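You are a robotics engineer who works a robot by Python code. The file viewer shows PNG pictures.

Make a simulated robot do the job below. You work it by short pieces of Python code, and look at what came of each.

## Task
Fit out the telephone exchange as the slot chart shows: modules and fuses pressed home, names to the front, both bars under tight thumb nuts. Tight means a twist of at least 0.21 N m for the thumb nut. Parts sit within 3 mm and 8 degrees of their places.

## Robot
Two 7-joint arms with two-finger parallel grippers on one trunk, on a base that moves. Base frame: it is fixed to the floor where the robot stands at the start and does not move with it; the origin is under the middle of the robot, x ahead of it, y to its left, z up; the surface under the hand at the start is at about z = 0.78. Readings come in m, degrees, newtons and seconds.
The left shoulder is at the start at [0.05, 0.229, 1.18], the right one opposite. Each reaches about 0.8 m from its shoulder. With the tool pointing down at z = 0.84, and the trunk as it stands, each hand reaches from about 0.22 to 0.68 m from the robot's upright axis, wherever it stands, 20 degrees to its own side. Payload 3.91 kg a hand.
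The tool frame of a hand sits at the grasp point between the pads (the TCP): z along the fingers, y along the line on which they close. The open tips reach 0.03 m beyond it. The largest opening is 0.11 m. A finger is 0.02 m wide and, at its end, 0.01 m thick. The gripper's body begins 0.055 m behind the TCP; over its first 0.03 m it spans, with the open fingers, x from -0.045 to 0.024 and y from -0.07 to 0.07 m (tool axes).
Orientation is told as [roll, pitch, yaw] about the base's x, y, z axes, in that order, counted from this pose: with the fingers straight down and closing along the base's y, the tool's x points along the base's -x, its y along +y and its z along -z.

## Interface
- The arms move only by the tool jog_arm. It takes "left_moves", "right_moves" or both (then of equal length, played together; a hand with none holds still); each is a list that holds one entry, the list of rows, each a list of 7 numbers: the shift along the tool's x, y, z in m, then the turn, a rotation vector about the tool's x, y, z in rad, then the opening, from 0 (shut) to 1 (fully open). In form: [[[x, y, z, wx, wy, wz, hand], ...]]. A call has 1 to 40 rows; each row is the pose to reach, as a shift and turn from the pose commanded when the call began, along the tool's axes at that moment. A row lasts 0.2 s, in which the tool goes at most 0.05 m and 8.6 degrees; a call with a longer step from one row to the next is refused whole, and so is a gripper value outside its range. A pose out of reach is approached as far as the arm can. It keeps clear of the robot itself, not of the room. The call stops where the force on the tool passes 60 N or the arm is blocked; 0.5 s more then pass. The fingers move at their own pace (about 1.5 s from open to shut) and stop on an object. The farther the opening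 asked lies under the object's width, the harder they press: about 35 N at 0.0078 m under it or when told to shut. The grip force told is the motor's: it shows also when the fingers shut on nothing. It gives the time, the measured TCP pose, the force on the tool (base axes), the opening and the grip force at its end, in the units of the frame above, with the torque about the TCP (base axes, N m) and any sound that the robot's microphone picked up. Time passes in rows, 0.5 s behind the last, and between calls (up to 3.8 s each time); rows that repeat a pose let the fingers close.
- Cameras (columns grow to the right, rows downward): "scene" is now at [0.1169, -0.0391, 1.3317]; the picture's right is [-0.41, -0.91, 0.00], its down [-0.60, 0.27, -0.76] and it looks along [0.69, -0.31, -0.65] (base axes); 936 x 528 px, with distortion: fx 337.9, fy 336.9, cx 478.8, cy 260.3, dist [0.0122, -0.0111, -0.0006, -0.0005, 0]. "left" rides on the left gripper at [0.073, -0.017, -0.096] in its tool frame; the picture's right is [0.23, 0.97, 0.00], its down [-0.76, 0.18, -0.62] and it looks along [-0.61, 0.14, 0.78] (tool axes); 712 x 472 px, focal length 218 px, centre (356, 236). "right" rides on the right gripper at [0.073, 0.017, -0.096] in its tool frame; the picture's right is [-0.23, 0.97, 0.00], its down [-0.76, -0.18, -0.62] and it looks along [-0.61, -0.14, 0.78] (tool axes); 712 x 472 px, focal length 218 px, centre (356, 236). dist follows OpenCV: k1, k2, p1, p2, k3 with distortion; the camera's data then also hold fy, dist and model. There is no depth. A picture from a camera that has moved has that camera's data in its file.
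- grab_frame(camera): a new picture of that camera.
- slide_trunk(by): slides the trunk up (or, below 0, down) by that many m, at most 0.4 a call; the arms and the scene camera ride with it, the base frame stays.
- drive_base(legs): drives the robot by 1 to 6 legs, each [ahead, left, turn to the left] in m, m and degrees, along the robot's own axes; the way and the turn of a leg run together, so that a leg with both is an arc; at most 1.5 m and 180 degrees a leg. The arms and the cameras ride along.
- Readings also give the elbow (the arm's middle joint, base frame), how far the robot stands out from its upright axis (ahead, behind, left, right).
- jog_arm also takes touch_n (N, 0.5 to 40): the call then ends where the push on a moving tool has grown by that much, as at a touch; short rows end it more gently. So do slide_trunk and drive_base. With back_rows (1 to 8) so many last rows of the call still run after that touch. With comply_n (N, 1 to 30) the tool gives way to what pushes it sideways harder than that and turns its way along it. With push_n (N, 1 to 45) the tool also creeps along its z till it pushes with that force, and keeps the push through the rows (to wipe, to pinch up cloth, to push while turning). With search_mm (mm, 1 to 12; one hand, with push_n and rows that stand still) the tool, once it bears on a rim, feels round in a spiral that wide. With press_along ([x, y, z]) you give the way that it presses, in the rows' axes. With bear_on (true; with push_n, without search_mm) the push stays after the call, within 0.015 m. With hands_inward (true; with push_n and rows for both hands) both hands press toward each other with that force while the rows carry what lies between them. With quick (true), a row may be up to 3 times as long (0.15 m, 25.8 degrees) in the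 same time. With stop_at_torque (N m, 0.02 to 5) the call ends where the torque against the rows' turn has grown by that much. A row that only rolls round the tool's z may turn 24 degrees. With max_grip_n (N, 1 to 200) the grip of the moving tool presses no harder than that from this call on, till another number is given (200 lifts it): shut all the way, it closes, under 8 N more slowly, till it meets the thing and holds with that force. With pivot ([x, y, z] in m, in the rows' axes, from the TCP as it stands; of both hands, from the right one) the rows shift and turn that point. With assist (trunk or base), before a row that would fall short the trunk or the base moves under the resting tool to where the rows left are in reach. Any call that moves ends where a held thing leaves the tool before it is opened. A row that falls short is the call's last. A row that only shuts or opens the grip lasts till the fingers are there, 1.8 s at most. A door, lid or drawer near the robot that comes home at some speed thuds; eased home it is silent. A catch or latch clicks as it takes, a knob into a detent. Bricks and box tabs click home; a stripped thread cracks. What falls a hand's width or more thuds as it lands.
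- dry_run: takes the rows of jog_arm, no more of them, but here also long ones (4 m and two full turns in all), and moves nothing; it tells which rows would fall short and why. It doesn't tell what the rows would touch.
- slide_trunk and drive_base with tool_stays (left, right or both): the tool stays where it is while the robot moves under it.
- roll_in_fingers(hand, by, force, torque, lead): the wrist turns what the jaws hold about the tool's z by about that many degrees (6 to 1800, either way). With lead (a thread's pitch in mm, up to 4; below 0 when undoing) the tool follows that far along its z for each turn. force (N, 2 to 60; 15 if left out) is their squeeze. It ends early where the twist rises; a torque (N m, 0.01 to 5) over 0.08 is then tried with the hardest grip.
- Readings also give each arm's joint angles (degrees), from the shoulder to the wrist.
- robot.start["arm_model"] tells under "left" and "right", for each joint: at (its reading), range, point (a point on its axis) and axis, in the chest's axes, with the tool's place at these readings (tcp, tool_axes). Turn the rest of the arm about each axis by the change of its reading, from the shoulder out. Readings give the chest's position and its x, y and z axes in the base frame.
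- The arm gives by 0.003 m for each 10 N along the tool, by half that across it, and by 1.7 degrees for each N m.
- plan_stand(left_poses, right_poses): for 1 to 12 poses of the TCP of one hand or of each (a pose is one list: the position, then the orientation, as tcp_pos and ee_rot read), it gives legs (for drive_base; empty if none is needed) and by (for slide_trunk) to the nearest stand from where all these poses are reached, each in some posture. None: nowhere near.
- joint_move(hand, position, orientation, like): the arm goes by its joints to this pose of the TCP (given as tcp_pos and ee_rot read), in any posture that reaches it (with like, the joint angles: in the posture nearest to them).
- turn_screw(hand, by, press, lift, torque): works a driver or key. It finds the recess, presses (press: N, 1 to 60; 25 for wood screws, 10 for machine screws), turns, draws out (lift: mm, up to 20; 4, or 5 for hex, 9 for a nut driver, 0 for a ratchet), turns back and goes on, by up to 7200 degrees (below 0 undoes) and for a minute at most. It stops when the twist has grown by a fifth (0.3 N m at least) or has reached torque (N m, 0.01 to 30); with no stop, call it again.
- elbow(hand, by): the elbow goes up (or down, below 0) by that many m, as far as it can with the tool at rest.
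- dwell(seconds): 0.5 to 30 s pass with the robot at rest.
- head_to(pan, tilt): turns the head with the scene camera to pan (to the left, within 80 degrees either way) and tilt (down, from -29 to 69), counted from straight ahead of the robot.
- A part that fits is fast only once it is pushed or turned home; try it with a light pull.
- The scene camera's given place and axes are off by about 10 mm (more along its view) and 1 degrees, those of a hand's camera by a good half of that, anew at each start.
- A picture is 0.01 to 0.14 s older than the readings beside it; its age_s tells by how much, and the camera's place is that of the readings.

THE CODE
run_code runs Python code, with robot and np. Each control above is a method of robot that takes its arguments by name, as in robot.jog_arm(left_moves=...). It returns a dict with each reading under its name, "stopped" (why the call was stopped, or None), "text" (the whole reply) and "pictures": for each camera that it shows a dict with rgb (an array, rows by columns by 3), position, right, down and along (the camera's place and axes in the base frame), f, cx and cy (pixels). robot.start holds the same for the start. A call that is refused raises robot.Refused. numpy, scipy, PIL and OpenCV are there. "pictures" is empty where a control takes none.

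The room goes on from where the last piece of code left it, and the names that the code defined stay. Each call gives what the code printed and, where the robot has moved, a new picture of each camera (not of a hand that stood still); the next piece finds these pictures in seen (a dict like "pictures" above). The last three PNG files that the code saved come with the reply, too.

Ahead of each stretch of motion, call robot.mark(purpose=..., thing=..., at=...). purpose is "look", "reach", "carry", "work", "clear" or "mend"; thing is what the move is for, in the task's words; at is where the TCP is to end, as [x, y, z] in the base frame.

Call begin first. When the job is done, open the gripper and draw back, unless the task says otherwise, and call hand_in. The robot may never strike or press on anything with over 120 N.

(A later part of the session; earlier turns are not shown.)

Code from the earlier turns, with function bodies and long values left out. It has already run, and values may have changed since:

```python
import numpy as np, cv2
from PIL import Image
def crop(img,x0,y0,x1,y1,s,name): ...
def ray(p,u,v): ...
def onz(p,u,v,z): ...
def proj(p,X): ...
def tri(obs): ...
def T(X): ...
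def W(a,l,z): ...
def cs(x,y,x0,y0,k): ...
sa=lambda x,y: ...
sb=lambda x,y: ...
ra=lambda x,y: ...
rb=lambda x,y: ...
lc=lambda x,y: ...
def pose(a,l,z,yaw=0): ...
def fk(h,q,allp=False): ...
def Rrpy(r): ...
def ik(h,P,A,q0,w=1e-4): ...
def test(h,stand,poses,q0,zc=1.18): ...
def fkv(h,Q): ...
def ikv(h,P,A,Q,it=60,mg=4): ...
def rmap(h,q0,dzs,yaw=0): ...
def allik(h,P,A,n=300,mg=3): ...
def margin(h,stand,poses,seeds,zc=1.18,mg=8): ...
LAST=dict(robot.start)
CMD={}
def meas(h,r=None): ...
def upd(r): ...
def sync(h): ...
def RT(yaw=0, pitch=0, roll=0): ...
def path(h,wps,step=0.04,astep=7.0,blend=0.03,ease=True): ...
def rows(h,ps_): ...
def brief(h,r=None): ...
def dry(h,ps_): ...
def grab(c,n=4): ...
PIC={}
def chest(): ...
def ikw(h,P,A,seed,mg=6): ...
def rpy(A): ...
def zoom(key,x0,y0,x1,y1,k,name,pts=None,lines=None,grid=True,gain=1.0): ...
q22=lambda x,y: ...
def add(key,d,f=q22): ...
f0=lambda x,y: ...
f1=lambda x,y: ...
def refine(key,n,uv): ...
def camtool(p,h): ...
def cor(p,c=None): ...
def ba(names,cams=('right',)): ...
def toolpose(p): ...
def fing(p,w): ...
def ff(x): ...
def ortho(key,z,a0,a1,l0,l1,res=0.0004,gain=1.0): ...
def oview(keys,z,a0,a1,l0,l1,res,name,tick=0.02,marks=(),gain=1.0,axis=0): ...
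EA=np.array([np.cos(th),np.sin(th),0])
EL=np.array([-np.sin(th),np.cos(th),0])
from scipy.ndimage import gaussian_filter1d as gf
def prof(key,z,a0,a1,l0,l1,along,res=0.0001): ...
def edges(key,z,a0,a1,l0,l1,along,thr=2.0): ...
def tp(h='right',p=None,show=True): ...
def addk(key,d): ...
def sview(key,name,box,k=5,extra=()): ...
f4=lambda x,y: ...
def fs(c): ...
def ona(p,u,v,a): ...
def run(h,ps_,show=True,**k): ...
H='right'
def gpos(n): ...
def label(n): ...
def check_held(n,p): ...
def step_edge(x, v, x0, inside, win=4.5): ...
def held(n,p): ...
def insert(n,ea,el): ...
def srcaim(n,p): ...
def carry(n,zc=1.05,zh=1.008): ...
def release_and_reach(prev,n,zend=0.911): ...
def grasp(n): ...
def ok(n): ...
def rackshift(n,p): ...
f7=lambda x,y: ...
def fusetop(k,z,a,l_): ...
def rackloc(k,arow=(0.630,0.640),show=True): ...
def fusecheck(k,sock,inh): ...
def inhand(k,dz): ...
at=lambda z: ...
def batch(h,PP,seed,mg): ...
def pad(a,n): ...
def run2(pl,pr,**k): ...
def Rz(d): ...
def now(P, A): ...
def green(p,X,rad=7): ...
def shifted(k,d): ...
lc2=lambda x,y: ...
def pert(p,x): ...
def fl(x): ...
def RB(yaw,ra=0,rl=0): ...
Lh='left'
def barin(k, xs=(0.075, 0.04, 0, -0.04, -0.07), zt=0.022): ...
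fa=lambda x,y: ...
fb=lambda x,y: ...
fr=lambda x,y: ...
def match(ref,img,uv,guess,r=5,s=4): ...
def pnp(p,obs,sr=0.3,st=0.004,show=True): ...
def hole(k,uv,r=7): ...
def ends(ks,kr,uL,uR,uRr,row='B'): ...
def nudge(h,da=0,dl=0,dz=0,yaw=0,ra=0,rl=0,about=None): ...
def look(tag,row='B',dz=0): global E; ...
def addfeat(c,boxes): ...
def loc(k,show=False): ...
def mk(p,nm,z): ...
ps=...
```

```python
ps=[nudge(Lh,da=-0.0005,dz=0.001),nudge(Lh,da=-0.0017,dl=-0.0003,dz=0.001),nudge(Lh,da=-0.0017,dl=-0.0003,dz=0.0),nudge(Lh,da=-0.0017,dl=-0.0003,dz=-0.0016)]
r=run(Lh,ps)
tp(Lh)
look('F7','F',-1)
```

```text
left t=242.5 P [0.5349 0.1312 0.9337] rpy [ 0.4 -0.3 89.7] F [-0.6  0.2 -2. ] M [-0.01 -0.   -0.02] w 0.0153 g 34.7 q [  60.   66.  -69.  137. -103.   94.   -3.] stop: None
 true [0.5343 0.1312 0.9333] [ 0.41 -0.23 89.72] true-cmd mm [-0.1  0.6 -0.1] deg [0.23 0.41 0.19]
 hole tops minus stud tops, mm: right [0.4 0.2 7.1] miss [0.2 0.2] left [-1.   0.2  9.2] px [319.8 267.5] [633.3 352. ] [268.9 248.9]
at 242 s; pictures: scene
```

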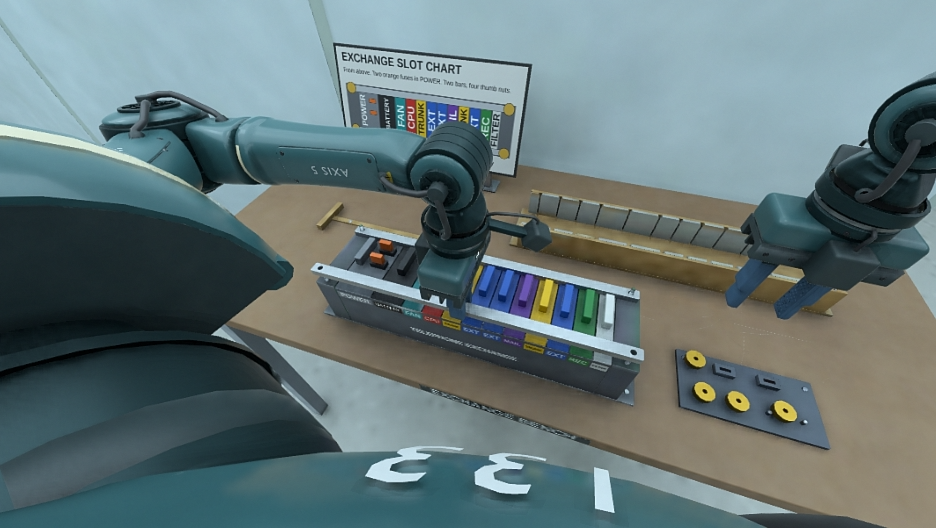

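```python
ps=[nudge(Lh,da=0.0007,dz=-0.0003),nudge(Lh,da=0.0007,dz=-0.003),nudge(Lh,da=0.0005,dz=-0.007),nudge(Lh,da=0.0005,dz=-0.012)]
r=run(Lh,ps,touch_n=4)
tp(Lh)
PIC['sF8']=grab('scene',5);PIC['rF8']=grab('right',3)
zoom('sF8',300,245,345,290,16,'z1.png')
zoom('rF8',235,215,305,285,10,'z2.png')
```

```text
left t=243.7 P [0.5362 0.1318 0.921 ] rpy [ 0.4 -0.2 89.7] F [-0.4  0.6 -2. ] M [0.01 0.05 0.01] w 0.0153 g 34.9 q [  58.   65.  -70.  136. -105.   93.   -3.] stop: None
 true [0.5362 0.1309 0.9218] [ 0.43 -0.27 89.61] true-cmd mm [1.3 0.3 0.4] deg [0.28 0.43 0.08]
at 244 s; pictures: scene, left, z1.png, z2.png
```

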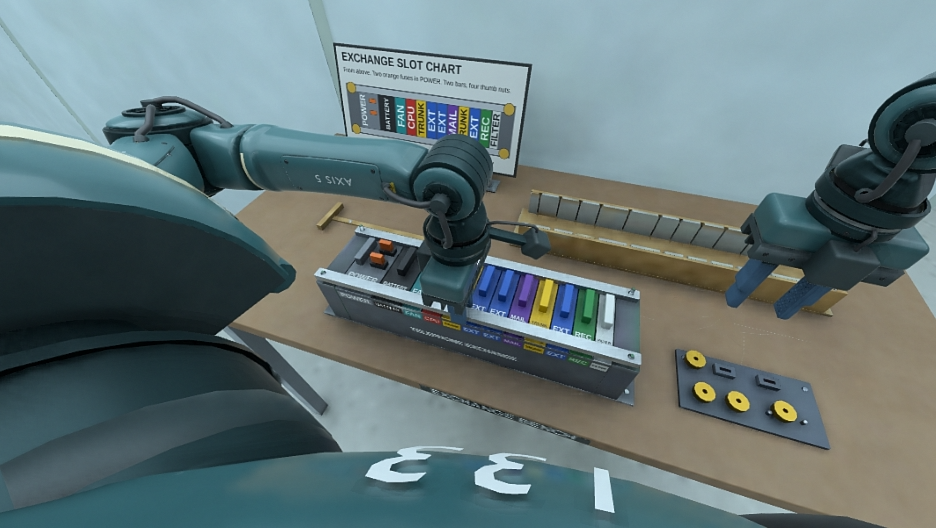

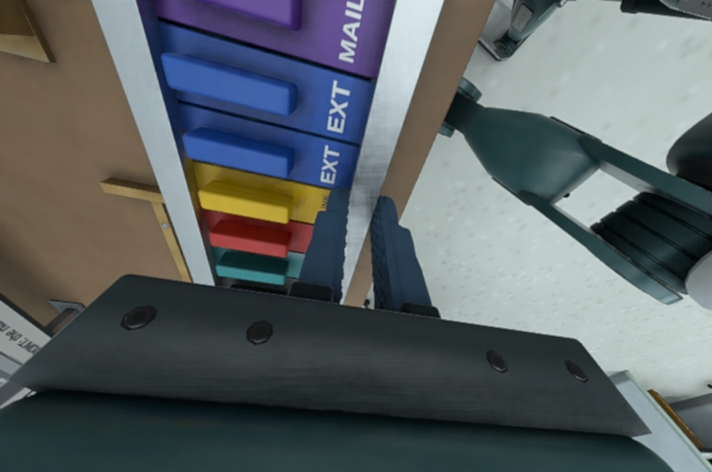

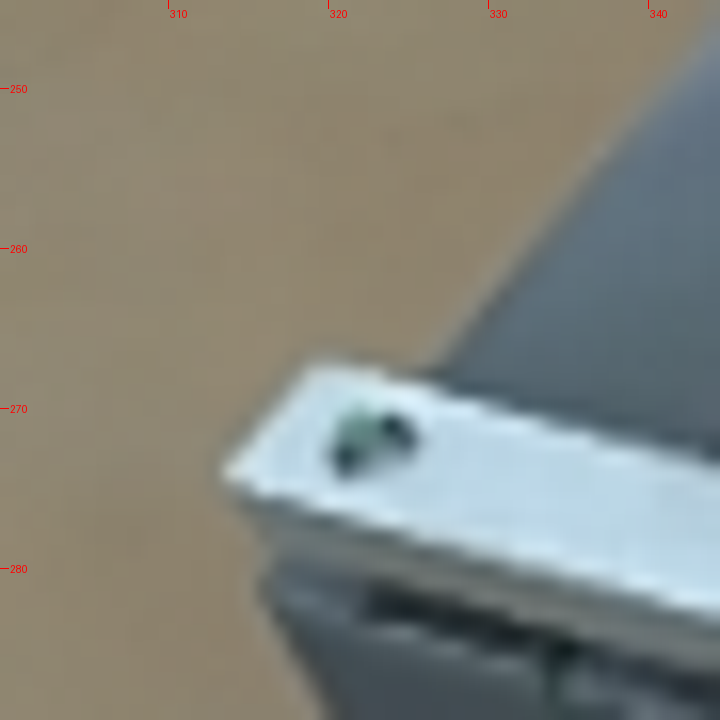

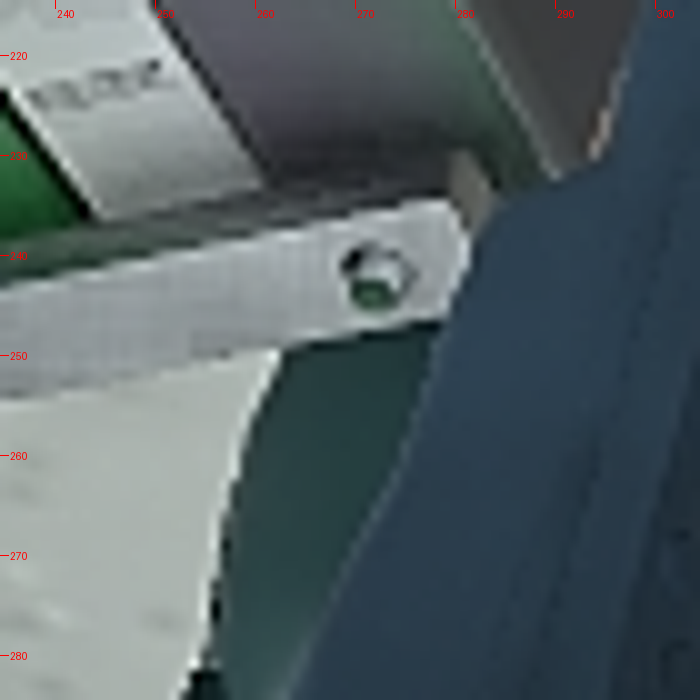

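```python
ps=[nudge(Lh,dz=-0.004),nudge(Lh,dz=-0.008),nudge(Lh,dz=-0.0105),nudge(Lh,dz=-0.012)]
r=run(Lh,ps,touch_n=4)
tp(Lh)
PIC['sF9']=grab('scene',5);PIC['rF9']=grab('right',3)
zoom('sF9',300,245,345,290,16,'z1.png')
zoom('rF9',235,215,305,285,10,'z2.png')
zoom('rF9',325,80,525,185,5,'z3.png')
```

```text
left t=245.0 P [0.5368 0.1301 0.9152] rpy [ 0.4 -0.2 89.7] F [-0.7  0.1 -1.3] M [-0.02  0.02 -0.03] w 0.0153 g 35.4 q [  58.   65.  -70.  136. -106.   92.   -3.] stop: stopped in row 4 (left hand): the force on the tool changed by as much as was asked; the commanded pose now lies on the row's line, as far along as the tool got
   {'stopped in row 4 (left hand)': "the force on the tool changed by as much as was asked; the commanded pose now lies on the row's line, as far along as the tool got"}
 true [0.5356 0.1304 0.9138] [ 0.34 -0.22 89.76] true-cmd mm [ 0.7 -0.2  0. ] deg [0.22 0.34 0.23]
at 245 s; pictures: scene, left, z1.png, z2.png, z3.png
```

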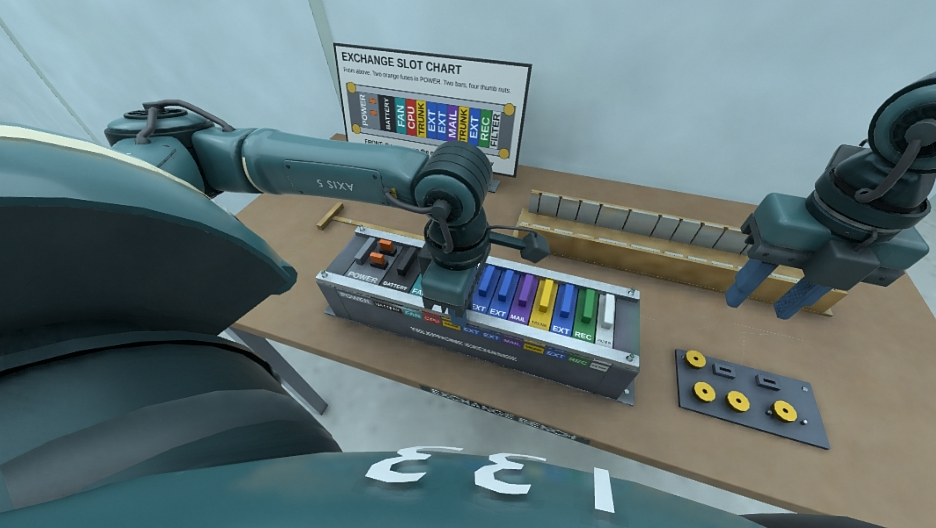

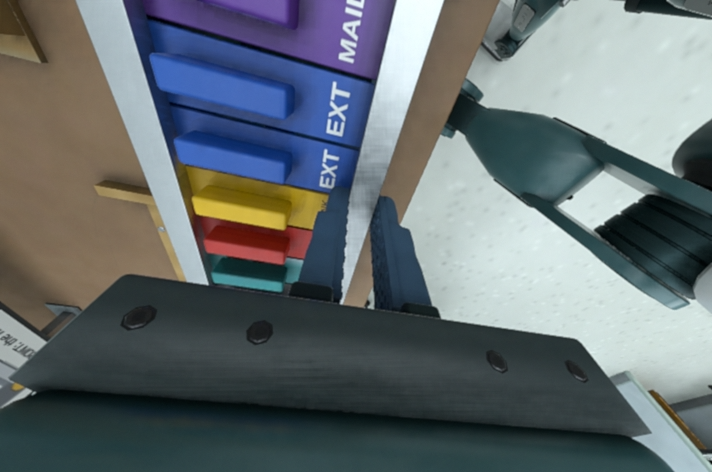

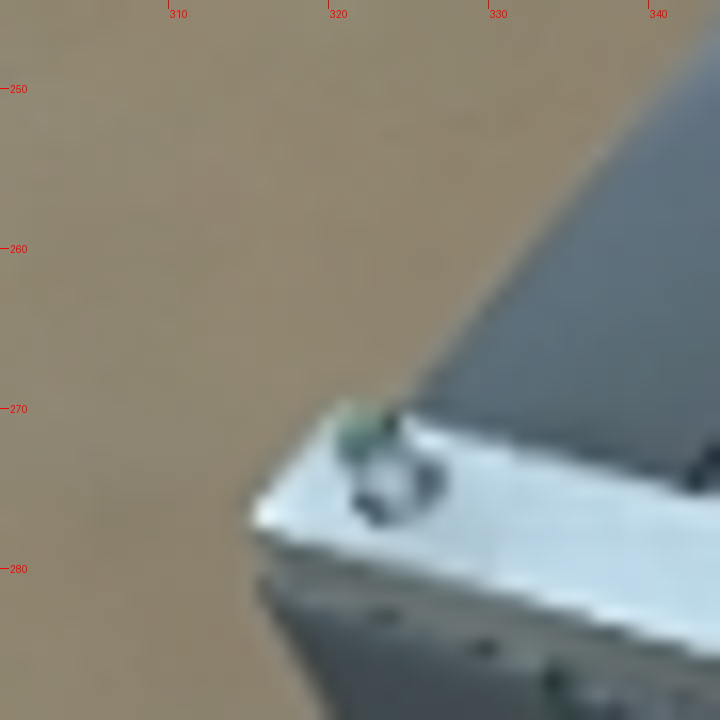

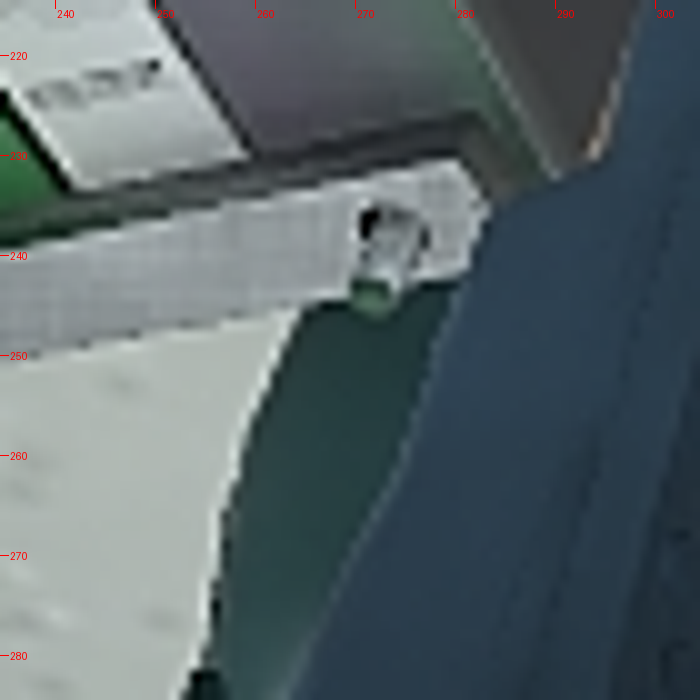

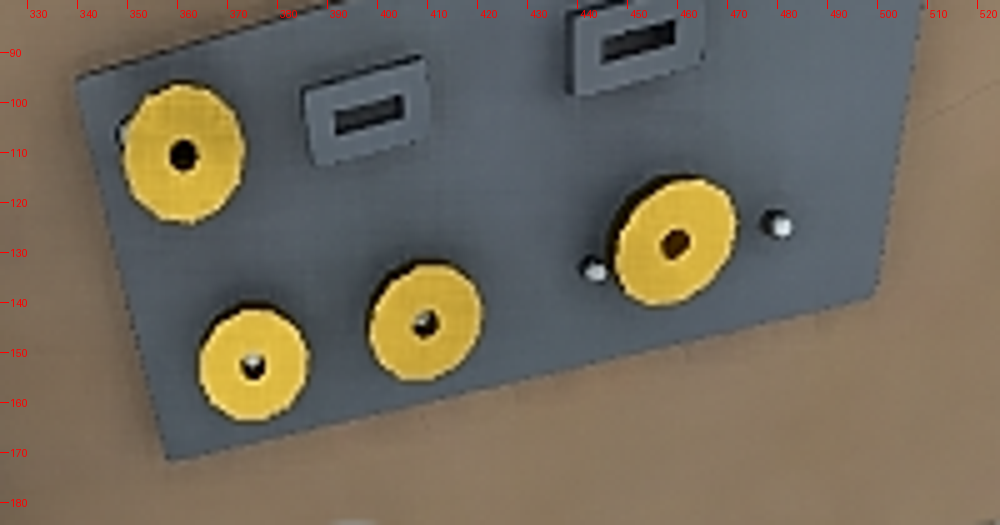

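```python
PIC['sN']=grab('scene',10)
zoom('sN',675,340,815,430,8,'z1.png',gain=1.3)
print([k for k in PIC])
st=robot.start['pictures']
print(st.keys())
Image.fromarray(st['scene']['rgb']).save('z2.png')
```

```text
['s0', 's1', 'r1', 'r2', 's2', 'r3', 's3', 'r0', 'r4', 'r5', 'r6', 's6', 'r7', 's7', 'r8', 's8', 'r9', 's9', 'r10', 's10', 'r11', 'r12', 'gEXTc', 'hEXTc', 'gTRUNKb', 'hTRUNKb', 'gMAIL', 'hMAIL', 'gEXTb', 'hEXTb', 'gEXTa', 'hEXTa', 'gTRUNKa', 'hTRUNKa', 'gCPU', 'hCPU', 'gFAN', 'hFAN', 'pFAN', 'sF', 'gBATTERY', 'hBATTERY', 'pBAT', 'gP', 'gP2', 'gP3', 'hPOWER', 'sP', 'pPOW', 'sT', 'f1', 'f1b', 'f1c', 'f1d', 'sf1', 'f1e', 'f1f', 'f2', 'sf2', 'f2c', 'f2d', 'f2e', 'f2f', 'l1', 'l2', 'r20', 's20', 'l0', 'l3', 'l4', 'l5', 's21', 'l6', 's22', 'r21', 's23', 'r23', 's24', 'r24', 's25', 'r25', 'l7', 'r26', 'l8', 's27', 'l9', 'l10', 'l11', 's28', 'r28', 'sF3', 'rF3', 'lF3', 'sF4', 'rF4', 'lF4', 'sF5', 'rF5', 'lF5', 'sF6', 'rF6', 'lF6', 'sF7', 'rF7', 'sF8', 'rF8', 'sF9', 'rF9', 'sN']
dict_keys(['scene', 'right', 'left'])
at 245 s; pictures: z1.png, z2.png
```

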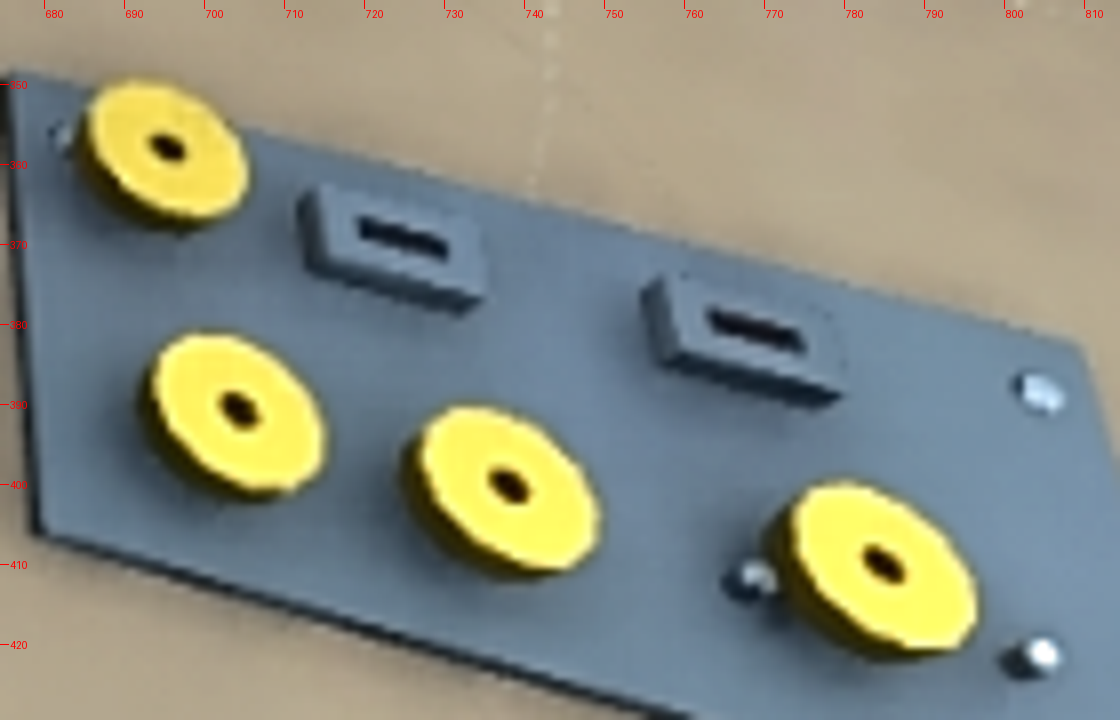

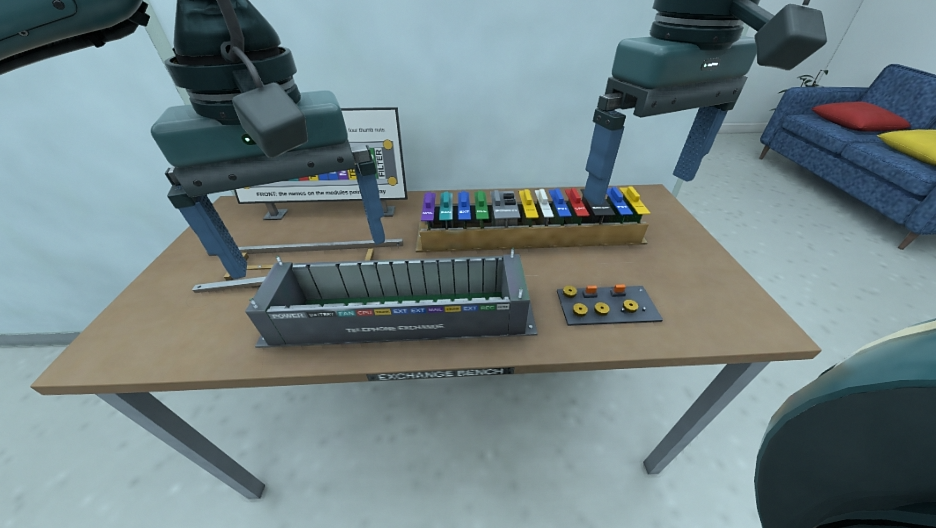

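```python
NUT={'A':(0.6209,-0.2182),'B':(0.5697,-0.2262),'C':(0.5698,-0.270),'D':(0.5746,-0.3295)}
res=[]
for k,p0 in PIC.items():
    try: p=cor(p0)
    except Exception as e: continue
    for n,(a,l) in NUT.items():
        X=W(a,l,0.795);d=X-p['position'];dist=np.linalg.norm(d)
        if d@p['along']<=0.02: continue
        uv=proj(p,X)[0];hh,ww=p['rgb'].shape[:2]
        if not(15<uv[0]<ww-15 and 15<uv[1]<hh-15): continue
        c=p['rgb'][int(uv[1])-4:int(uv[1])+5,int(uv[0])-4:int(uv[0])+5].astype(int)
        yel=((c[...,0]-c[...,2])>70).mean()
        if yel<0.15: continue
        el=np.degrees(np.arcsin(-d[2]/dist));res.append((round(el,1),round(dist,3),k,n,np.round(uv)))
res.sort(key=lambda x:x[0])
for x in res[:40]: print(x)
print('---')
for x in sorted(res,key=lambda x:x[1])[:25]: print(x)
```

```text
(np.float64(21.1), np.float64(0.567), 'gMAIL', 'D', array([674., 286.]))
(np.float64(21.9), np.float64(0.537), 'gFAN', 'D', array([641., 291.]))
(np.float64(22.7), np.float64(0.53), 'gMAIL', 'C', array([625., 293.]))
(np.float64(23.4), np.float64(0.511), 'gEXTa', 'D', array([609., 291.]))
(np.float64(23.5), np.float64(0.503), 'gFAN', 'C', array([594., 298.]))
(np.float64(23.9), np.float64(0.504), 'gMAIL', 'B', array([593., 297.]))
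(np.float64(26.1), np.float64(0.464), 'gMAIL', 'A', array([602., 276.]))
(np.float64(33.8), np.float64(0.43), 'r12', 'D', array([358., 303.]))
(np.float64(34.7), np.float64(0.414), 'r10', 'A', array([493., 270.]))
(np.float64(34.7), np.float64(0.393), 'gP', 'A', array([470., 280.]))
(np.float64(36.9), np.float64(0.203), 'f2c', 'B', array([256., 274.]))
(np.float64(37.8), np.float64(0.335), 'r9', 'D', array([675., 104.]))
(np.float64(38.5), np.float64(0.208), 'f2', 'B', array([259., 268.]))
(np.float64(39.3), np.float64(0.473), 'hTRUNKa', 'B', array([690.,  70.]))
(np.float64(39.4), np.float64(0.461), 'r3', 'D', array([451., 263.]))
(np.float64(40.1), np.float64(0.454), 'r3', 'C', array([420., 270.]))
(np.float64(40.5), np.float64(0.46), 'hEXTb', 'C', array([675.,  73.]))
(np.float64(40.6), np.float64(0.458), 'hTRUNKb', 'D', array([677.,  68.]))
(np.float64(41.7), np.float64(0.45), 'hEXTa', 'B', array([660.,  76.]))
(np.float64(41.7), np.float64(0.183), 'f2c', 'A', array([209., 228.]))
(np.float64(42.2), np.float64(0.358), 'r8', 'D', array([630., 100.]))
(np.float64(42.8), np.float64(0.755), 's0', 'D', array([630., 306.]))
(np.float64(43.1), np.float64(0.359), 'r7', 'D', array([633.,  98.]))
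(np.float64(43.2), np.float64(0.44), 'hEXTc', 'D', array([643.,  78.]))
(np.float64(43.3), np.float64(0.438), 'hMAIL', 'C', array([640.,  82.]))
(np.float64(43.3), np.float64(0.188), 'f2', 'A', array([215., 223.]))
(np.float64(43.4), np.float64(0.484), 'r2', 'D', array([583., 146.]))
(np.float64(43.7), np.float64(0.744), 's0', 'A', array([570., 292.]))
(np.float64(43.9), np.float64(0.613), 'l0', 'C', array([66., 50.]))
(np.float64(44.1), np.float64(0.294), 'r9', 'C', array([591., 128.]))
(np.float64(44.1), np.float64(0.429), 'hEXTb', 'B', array([629.,  84.]))
(np.float64(44.7), np.float64(0.606), 'l0', 'A', array([110., 105.]))
(np.float64(44.8), np.float64(0.729), 's0', 'C', array([602., 309.]))
(np.float64(44.9), np.float64(0.173), 'f1b', 'D', array([459., 234.]))
(np.float64(44.9), np.float64(0.174), 'f1c', 'D', array([458., 234.]))
(np.float64(45.7), np.float64(0.417), 'hTRUNKb', 'C', array([613.,  88.]))
(np.float64(45.9), np.float64(0.416), 'hEXTb', 'A', array([649.,  25.]))
(np.float64(46.0), np.float64(0.713), 's0', 'B', array([580., 310.]))
(np.float64(46.0), np.float64(0.416), 'r11', 'D', array([614.,  81.]))
(np.float64(46.3), np.float64(0.169), 'f1b', 'C', array([378., 252.]))
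---
(np.float64(53.8), np.float64(0.151), 'f1b', 'A', array([287., 209.]))
(np.float64(53.9), np.float64(0.152), 'f1c', 'A', array([289., 209.]))
(np.float64(46.3), np.float64(0.169), 'f1b', 'C', array([378., 252.]))
(np.float64(48.6), np.float64(0.172), 'f2', 'D', array([377., 244.]))
(np.float64(44.9), np.float64(0.173), 'f1b', 'D', array([459., 234.]))
(np.float64(44.9), np.float64(0.174), 'f1c', 'D', array([458., 234.]))
(np.float64(58.9), np.float64(0.174), 'f1', 'A', array([297., 191.]))
(np.float64(41.7), np.float64(0.183), 'f2c', 'A', array([209., 228.]))
(np.float64(43.3), np.float64(0.188), 'f2', 'A', array([215., 223.]))
(np.float64(51.6), np.float64(0.19), 'f1', 'C', array([376., 231.]))
(np.float64(50.2), np.float64(0.194), 'f1', 'D', array([447., 214.]))
(np.float64(36.9), np.float64(0.203), 'f2c', 'B', array([256., 274.]))
(np.float64(38.5), np.float64(0.208), 'f2', 'B', array([259., 268.]))
(np.float64(54.8), np.float64(0.251), 'r9', 'A', array([544.,  73.]))
(np.float64(49.9), np.float64(0.268), 'r9', 'B', array([536., 140.]))
(np.float64(58.9), np.float64(0.281), 'r8', 'A', array([516.,  73.]))
(np.float64(60.0), np.float64(0.283), 'r7', 'A', array([517.,  71.]))
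(np.float64(44.1), np.float64(0.294), 'r9', 'C', array([591., 128.]))
(np.float64(81.1), np.float64(0.294), 'r20', 'A', array([362., 108.]))
(np.float64(81.1), np.float64(0.294), 'r21', 'A', array([362., 108.]))
(np.float64(81.1), np.float64(0.294), 'r23', 'A', array([362., 108.]))
(np.float64(81.1), np.float64(0.294), 'r24', 'A', array([362., 108.]))
(np.float64(81.1), np.float64(0.294), 'r25', 'A', array([362., 108.]))
(np.float64(81.1), np.float64(0.294), 'r26', 'A', array([362., 108.]))
(np.float64(81.1), np.float64(0.294), 'r28', 'A', array([362., 108.]))
at 245 s; pictures: none, as the robot has not moved
```

```python
zoom('gFAN',560,265,680,320,10,'z1.png',gain=1.5)
zoom('f2c',175,195,300,305,8,'z2.png',gain=1.8)
zoom('f1b',255,180,500,285,5,'z3.png',gain=1.8)
```

```text
at 245 s; pictures: z1.png, z2.png, z3.png
```

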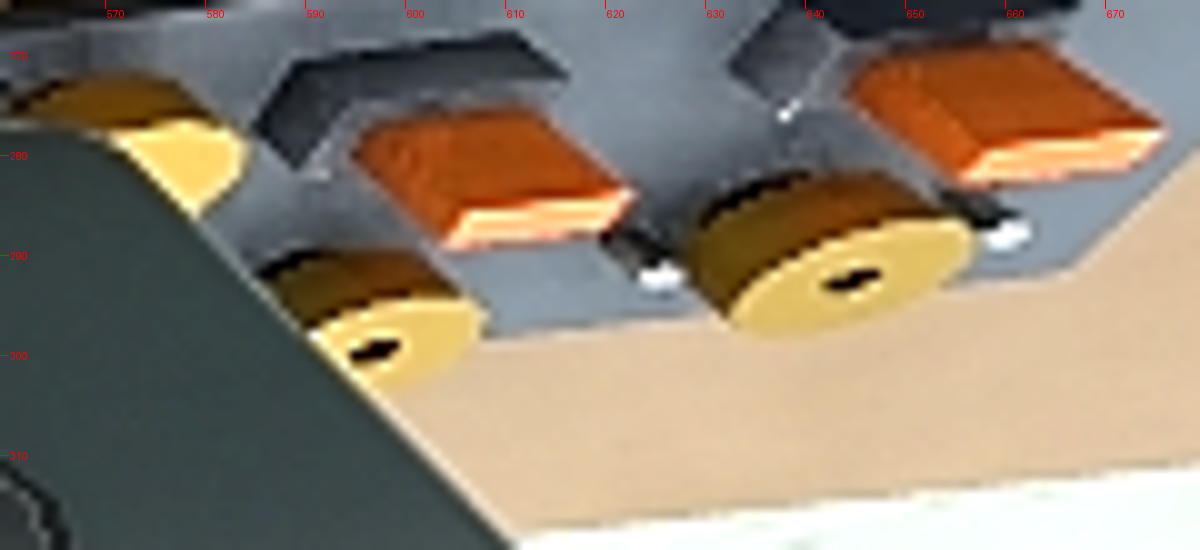

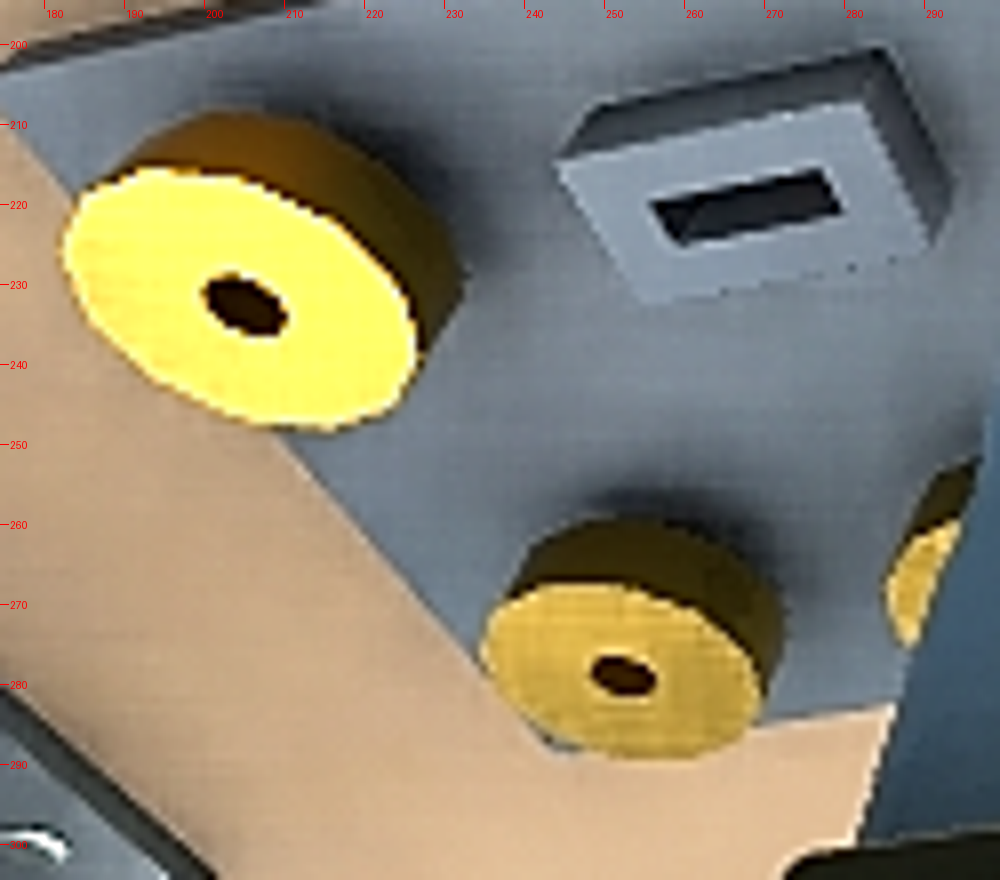

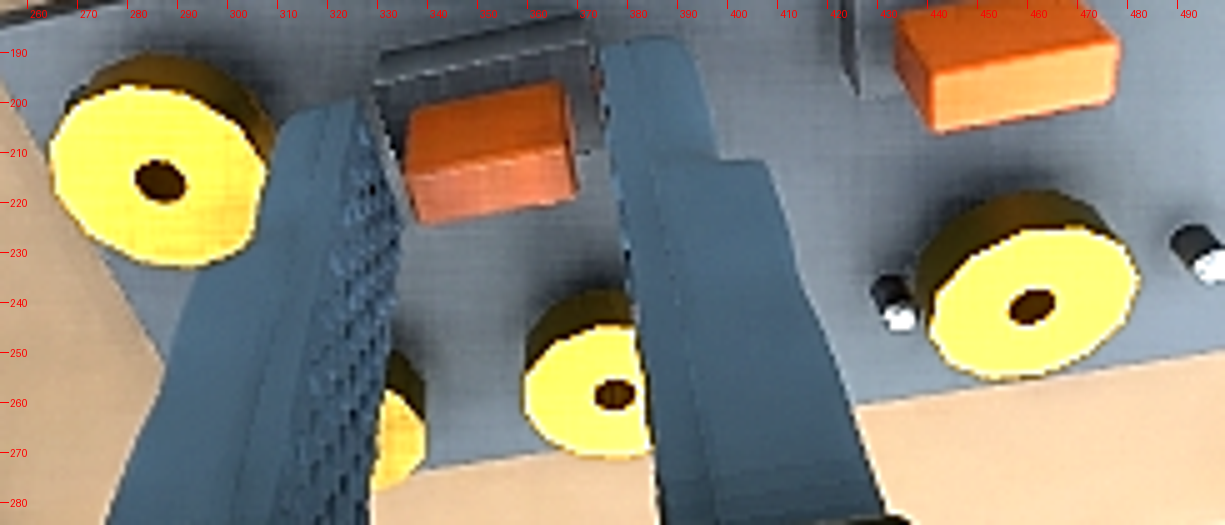

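```python
ps_=loc('sN');pr_=loc('rF9')
def holeN(k,n,p=None,z=0.80,r=None):
    p=p or cor(PIC[k]);X=W(*NUT[n],z);uv=proj(p,X)[0]
    r=r or max(4,int(np.linalg.norm(proj(p,X+W(0,0.007,0))[0]-uv)))
    for _ in range(3): uv=hole(k,uv,r)
    return uv
for n in NUT:
    obs=[]
    for k,p in (('sN',ps_),('rF9',pr_)):
        obs.append((p,*holeN(k,n,p)))
    X,e=tri(obs);print(n,T(X),np.round(np.array(e)*1000,1),[np.round(o[1:],1) for o in obs])
for k,ns in (('f2c','AB'),('f1b','AD'),('f2','ABD'),('f1','ACD')):
    for n in ns:
        p=cor(PIC[k]);uv=holeN(k,n,p)
        X,e=tri([(p,*uv),(pr_,*holeN('rF9',n,pr_))]);print(k,n,np.round(uv,1),T(X),np.round(np.array(e)*1000,1))
# tray corners
for nm,uS,uR in (('far-left',(675.8,348.3),(339.5,95)),('near-left',(679.6,405.3),(357.5,171.5)),('peg1',(769,411.7),(443.4,133.6)),('peg2',(804.8,421.1),(480.4,124.6))):
    X,e=tri([(ps_,*uS),(pr_,*uR)]);print(nm,T(X),np.round(np.array(e)*1000,1))
```

```text
A [ 0.6207 -0.2185  0.8002] [0. 0.] [array([695.5, 358. ]), array([361.2, 110.6])]
B [ 0.5693 -0.2254  0.801 ] [0. 0.] [array([704.4, 390.8]), array([375.3, 153.5])]
C [ 0.5696 -0.2699  0.8003] [0.2 0.2] [array([738.2, 400.3]), array([410. , 144.7])]
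D [ 0.5745 -0.3299  0.8   ] [0. 0.] [array([785. , 410.1]), array([459.6, 128.4])]
f2c A [205.2 232.8] [ 0.6208 -0.2185  0.8007] [0.1 0.1]
f2c B [252.4 279.1] [ 0.5694 -0.2253  0.8004] [0.3 0.3]
f1b A [286.6 215.9] [ 0.6206 -0.2189  0.8025] [0.6 0.6]
f1b D [460.9 240.9] [ 0.5756 -0.3281  0.8034] [0.4 0.4]
f2 A [211.7 229.9] [ 0.6203 -0.2188  0.8021] [0.8 0.8]
f2 B [256.5 275.1] [ 0.5693 -0.2256  0.8018] [0.3 0.3]
f2 D [376.7 251.5] [ 0.5757 -0.3285  0.8039] [0.2 0.2]
f1 A [296.3 196.3] [ 0.6208 -0.2188  0.8024] [0.4 0.4]
f1 C [375.4 236.5] [ 0.5704 -0.2694  0.8026] [0.3 0.3]
f1 D [448.3 219.5] [ 0.5756 -0.3281  0.8033] [0.4 0.4]
far-left [ 0.6397 -0.1973  0.7848] [0.2 0.2]
near-left [ 0.5446 -0.1966  0.7852] [0.3 0.3]
peg1 [ 0.5702 -0.3136  0.7916] [0.1 0.1]
peg2 [ 0.5703 -0.3576  0.7926] [0.3 0.3]
at 245 s; pictures: none, as the robot has not moved
```

```python
def circ(p,X,R,a0=0,a1=360): 
    t=np.radians(np.linspace(a0,a1,49));return [tuple(u) for u in proj(p,X+np.c_[R*np.cos(t),R*np.sin(t),0*t])]
p=cor(PIC['f2c']);ln=[]
for uv in ((205.2,232.8),(252.4,279.1)):
    X=onz(p,*uv,0.8005)
    for dz in (0,0.010,0.016): ln.append(circ(p,X-[0,0,dz],0.014))
zoom('f2c',175,195,300,305,9,'z2.png',gain=2.0,lines=ln)
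p=cor(PIC['gFAN']);ln=[]
for uv in ((644.2,292.2),(596.6,299.3)):
    X=onz(p,*uv,0.8005)
    for dz in (0,0.010): ln.append(circ(p,X-[0,0,dz],0.014))
    ln.append(circ(p,X-[0,0,0.016],0.008))
zoom('gFAN',580,270,670,310,13,'z1.png',gain=2.0,lines=ln)
zoom('gMAIL',580,265,700,305,10,'z3.png',gain=2.5)
```

```text
at 245 s; pictures: z2.png, z1.png, z3.png
```

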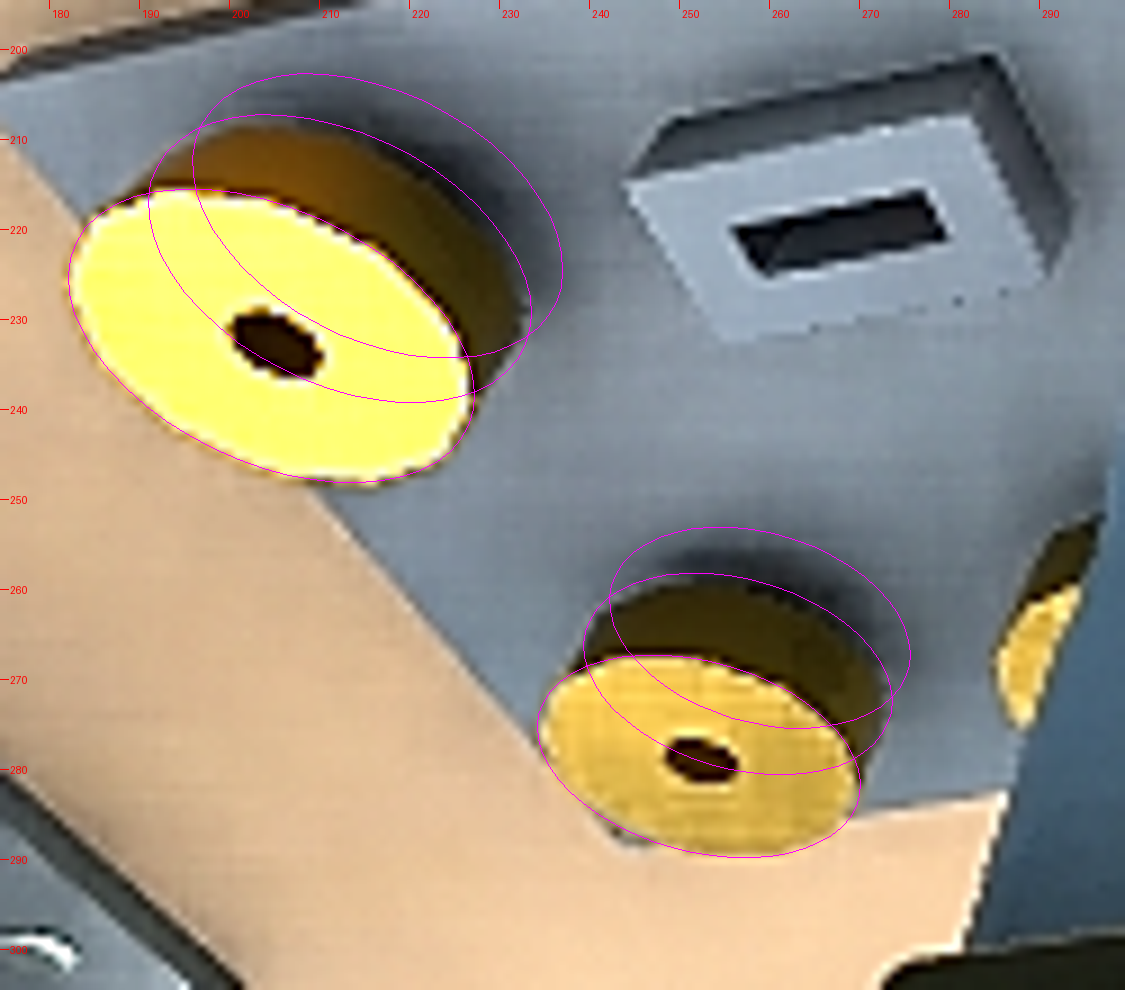

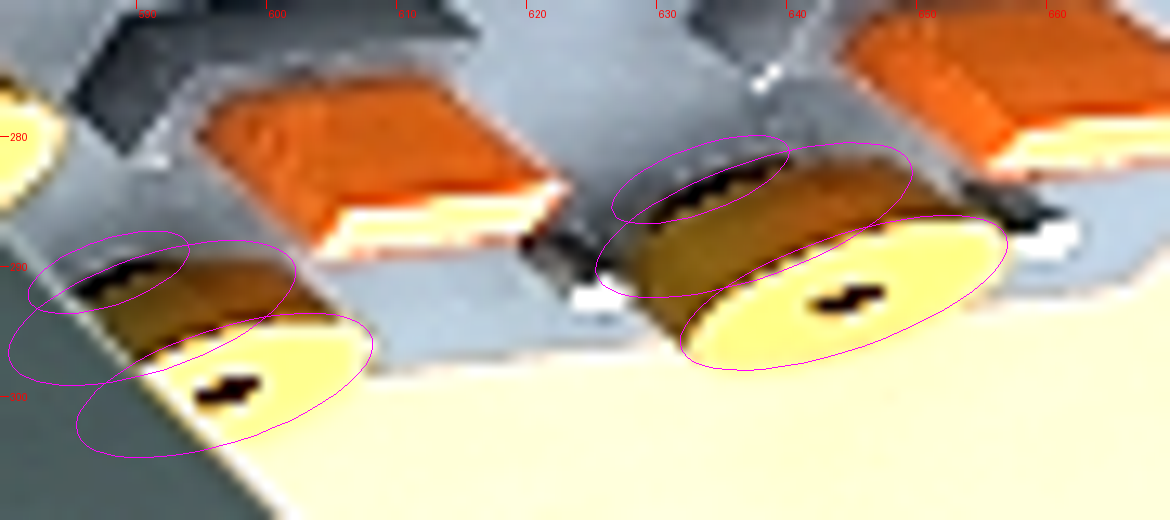

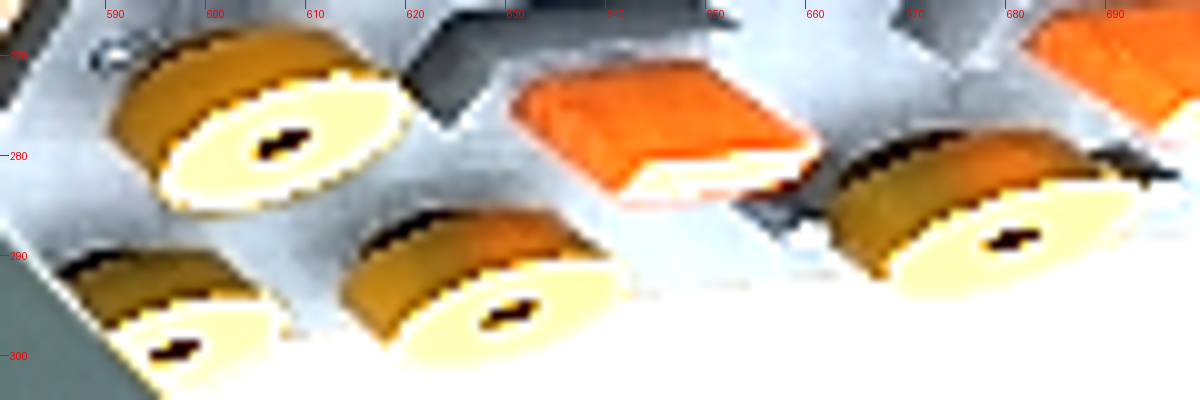

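```python
NUT={'A':(0.6207,-0.2185),'B':(0.5694,-0.2254),'C':(0.5696,-0.2699),'D':(0.5745,-0.3299)};ZN=0.8005
P0=T(CMD[Lh][0]);A0=CMD[Lh][1]
robot.mark(purpose="clear", thing="front bar", at=[float(x) for x in W(0.58,0.16,1.0)])
r=run(Lh,[(CMD[Lh][0],A0,0.2)])
pl=path(Lh,[(W(P0[0],P0[1],0.945),A0,0.2),(W(0.545,0.14,0.985),RT(100),0.3),(W(0.58,0.16,1.0),RT(150),0.36)],step=0.035,astep=8,blend=0.012)
pr=path(H,[(W(0.575,-0.262,0.91),RT(145),0.36),(W(*NUT['C'],0.852),RT(135),0.36)],step=0.035,blend=0.03)
print(len(pl),len(pr))
robot.mark(purpose="reach", thing="thumb nut", at=[float(x) for x in W(*NUT['C'],0.8235)])
r=run2(pl,pr)
PIC['n1']=grab('right',3);PIC['sn1']=grab('scene',5);PIC['ln1']=grab('left',3)
tp(H)
print({k:v for k,v in r.items() if 'allow' in k})
```

```text
left t=245.5 P [0.5354 0.1307 0.9144] rpy [ 0.4 -0.2 89.7] F [-0.3 -0.1  0.3] M [-0.02  0.02  0.03] w 0.0223 g 0.1 q [  57.   65.  -70.  136. -106.   92.   -3.] stop: None
   {'left_mean force': [-0.06, -0.03, -0.66], 'right_mean force': [0.25, 0.28, 0.14]}
10 8
left t=248.1 P [0.5809 0.1589 1.0017] rpy [ -0.2  -0.2 150.2] F [-0.6  0.1  0.3] M [-0.01 -0.03 -0.01] w 0.039 g 0.1 q [ 66.  69. -59. 130. -91. 102.  47.] stop: None
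right t=248.1 P [ 0.5701 -0.2695  0.8517] rpy [  0.4   0.  135. ] F [-0.3  0.1  0.3] M [-0.01  0.05  0.02] w 0.0393 g 0.0 q [  83.   33. -104.   94.  -98.   73.   89.] stop: None
 true [ 0.5674 -0.2705  0.8508] [  0.43   0.06 135.01] true-cmd mm [-2.2 -0.6 -1.2] deg [-0.35  0.26  0.01]
{"left joints allow a turn about the tool's z of": [220.0, -120.0], "right joints allow a turn about the tool's z of": [80.0, -260.0]}
at 248 s; pictures: scene, right, left
```

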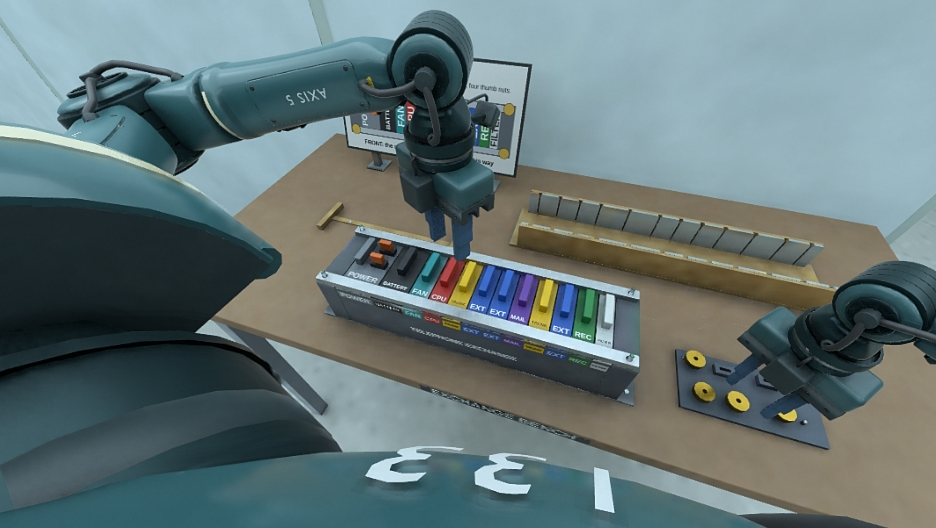

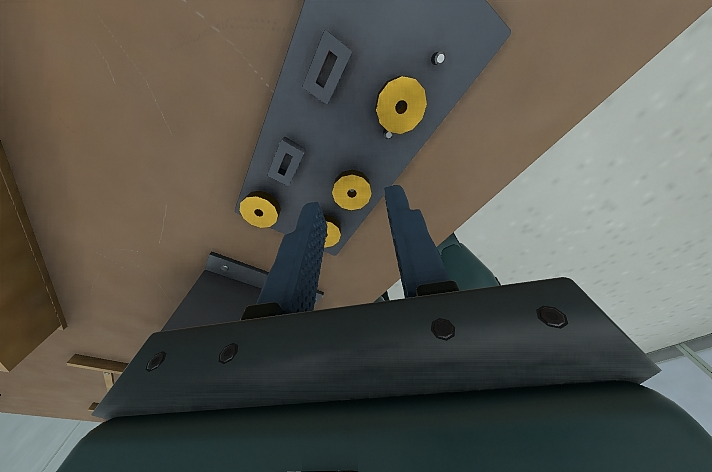

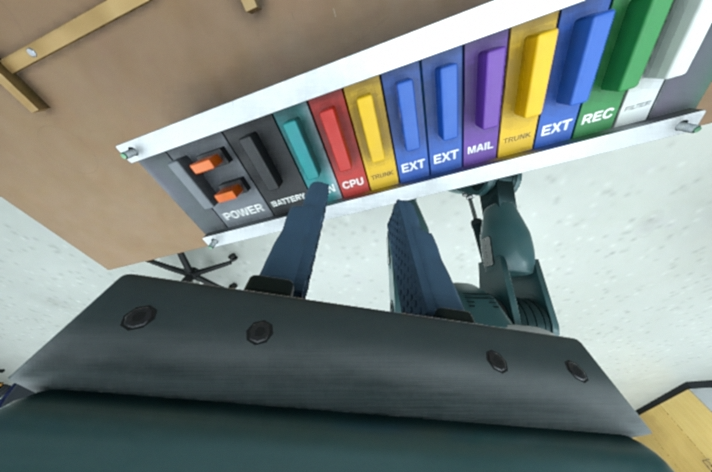

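```python
from scipy.optimize import least_squares
def nutfit(key,X0,A=None,show=False,R=0.014,p=None):
    # top face outline of a nut on the plane through X0 (normal = A[:,2] or vertical); returns centre, apparent R, corner angle
    p=p or cor(PIC[key]);img=p['rgb'].astype(np.float32);Y=np.minimum(img[...,0],img[...,1]*1.25)-img[...,2]*0.9
    e1,e2=(EA,EL) if A is None else (A[:,0],A[:,1]);X=np.array(X0,float)
    for it in range(4):
        ang=np.radians(np.arange(0,360,4));rr=np.arange(0.006,0.019,0.0001)
        G=X+(rr[None,:,None]*(np.cos(ang)[:,None,None]*e1+np.sin(ang)[:,None,None]*e2));uv=proj(p,G.reshape(-1,3)).astype(np.float32).reshape(len(ang),len(rr),2)
        v=cv2.remap(Y,uv[...,0],uv[...,1],cv2.INTER_LINEAR);hi=np.median(v[:,15:35]);pts=[]
        for a_,row in zip(ang,v):
            lo=row[-15:].min();g=-gf(row,4,order=1);g[:30]=0;j=np.argmax(g)
            if g[j]>hi*0.015 and j<len(rr)-3 and row[max(j-20,0)]>0.7*hi: pts.append((rr[j]*np.cos(a_),rr[j]*np.sin(a_)))
        pts=np.array(pts)
        def f(q):
            d=pts-q[:2];a_=np.arctan2(d[:,1],d[:,0]);u=(a_-q[3])%(np.pi/6)-np.pi/12
            return (np.hypot(*d.T)*np.cos(u)-q[2]*np.cos(np.pi/12))*1000
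        s=min((least_squares(f,[0,0,R,a0],loss='cauchy',f_scale=0.15,x_scale=[1e-3,1e-3,1e-3,0.1]) for a0 in np.radians([0,10,20])),key=lambda s:s.cost)
        X=X+s.x[0]*e1+s.x[1]*e2
    if show: print('  n',len(pts),'inl',(np.abs(s.fun)<0.3).sum(),'R %.2f'%(s.x[2]*1000),'corner %.1f'%(np.degrees(s.x[3])%30))
    return X,s.x[2],np.degrees(s.x[3])%30
def intool(key,X):
    P_,A_=toolpose(PIC[key]);return np.round(A_.T@(X-P_)*1000,2)
for n in 'CDA':
    X,R_,c=nutfit('n1',W(*NUT[n],ZN),show=True);p=cor(PIC['n1']);Xh=onz(p,*holeN('n1',n,p),ZN)
    print(n,T(X),T(Xh),intool('n1',X))
for n in 'ABCD':
    X,R_,c=nutfit('rF9',W(*NUT[n],ZN),show=True,p=pr_);print(n,T(X))
print(T(toolpose(PIC['n1'])[0]))
zoom('n1',300,150,420,250,8,'z1.png')
```

```text
n 90 inl 90 R 13.88 corner 29.5
C [ 0.5689 -0.2696  0.8005] [ 0.5687 -0.2694  0.8005] [ 0.4  -2.08 50.29]
  n 90 inl 90 R 13.84 corner 8.2
D [ 0.5734 -0.3289  0.8005] [ 0.5735 -0.3289  0.8005] [45.52 36.67 50.62]
  n 90 inl 89 R 13.89 corner 23.7
A [ 0.619  -0.2191  0.8005] [ 0.6191 -0.2191  0.8005] [  0.2  -73.21  49.75]
  n 90 inl 84 R 14.04 corner 25.3
A [ 0.6207 -0.2185  0.8005]
  n 90 inl 81 R 14.20 corner 0.5
B [ 0.5699 -0.2255  0.8005]
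  n 90 inl 82 R 14.14 corner 0.9
C [ 0.57   -0.2695  0.8005]
  n 90 inl 77 R 14.13 corner 8.6
D [ 0.5746 -0.3295  0.8005]
[ 0.5674 -0.2705  0.8508]
at 248 s; pictures: z1.png
```

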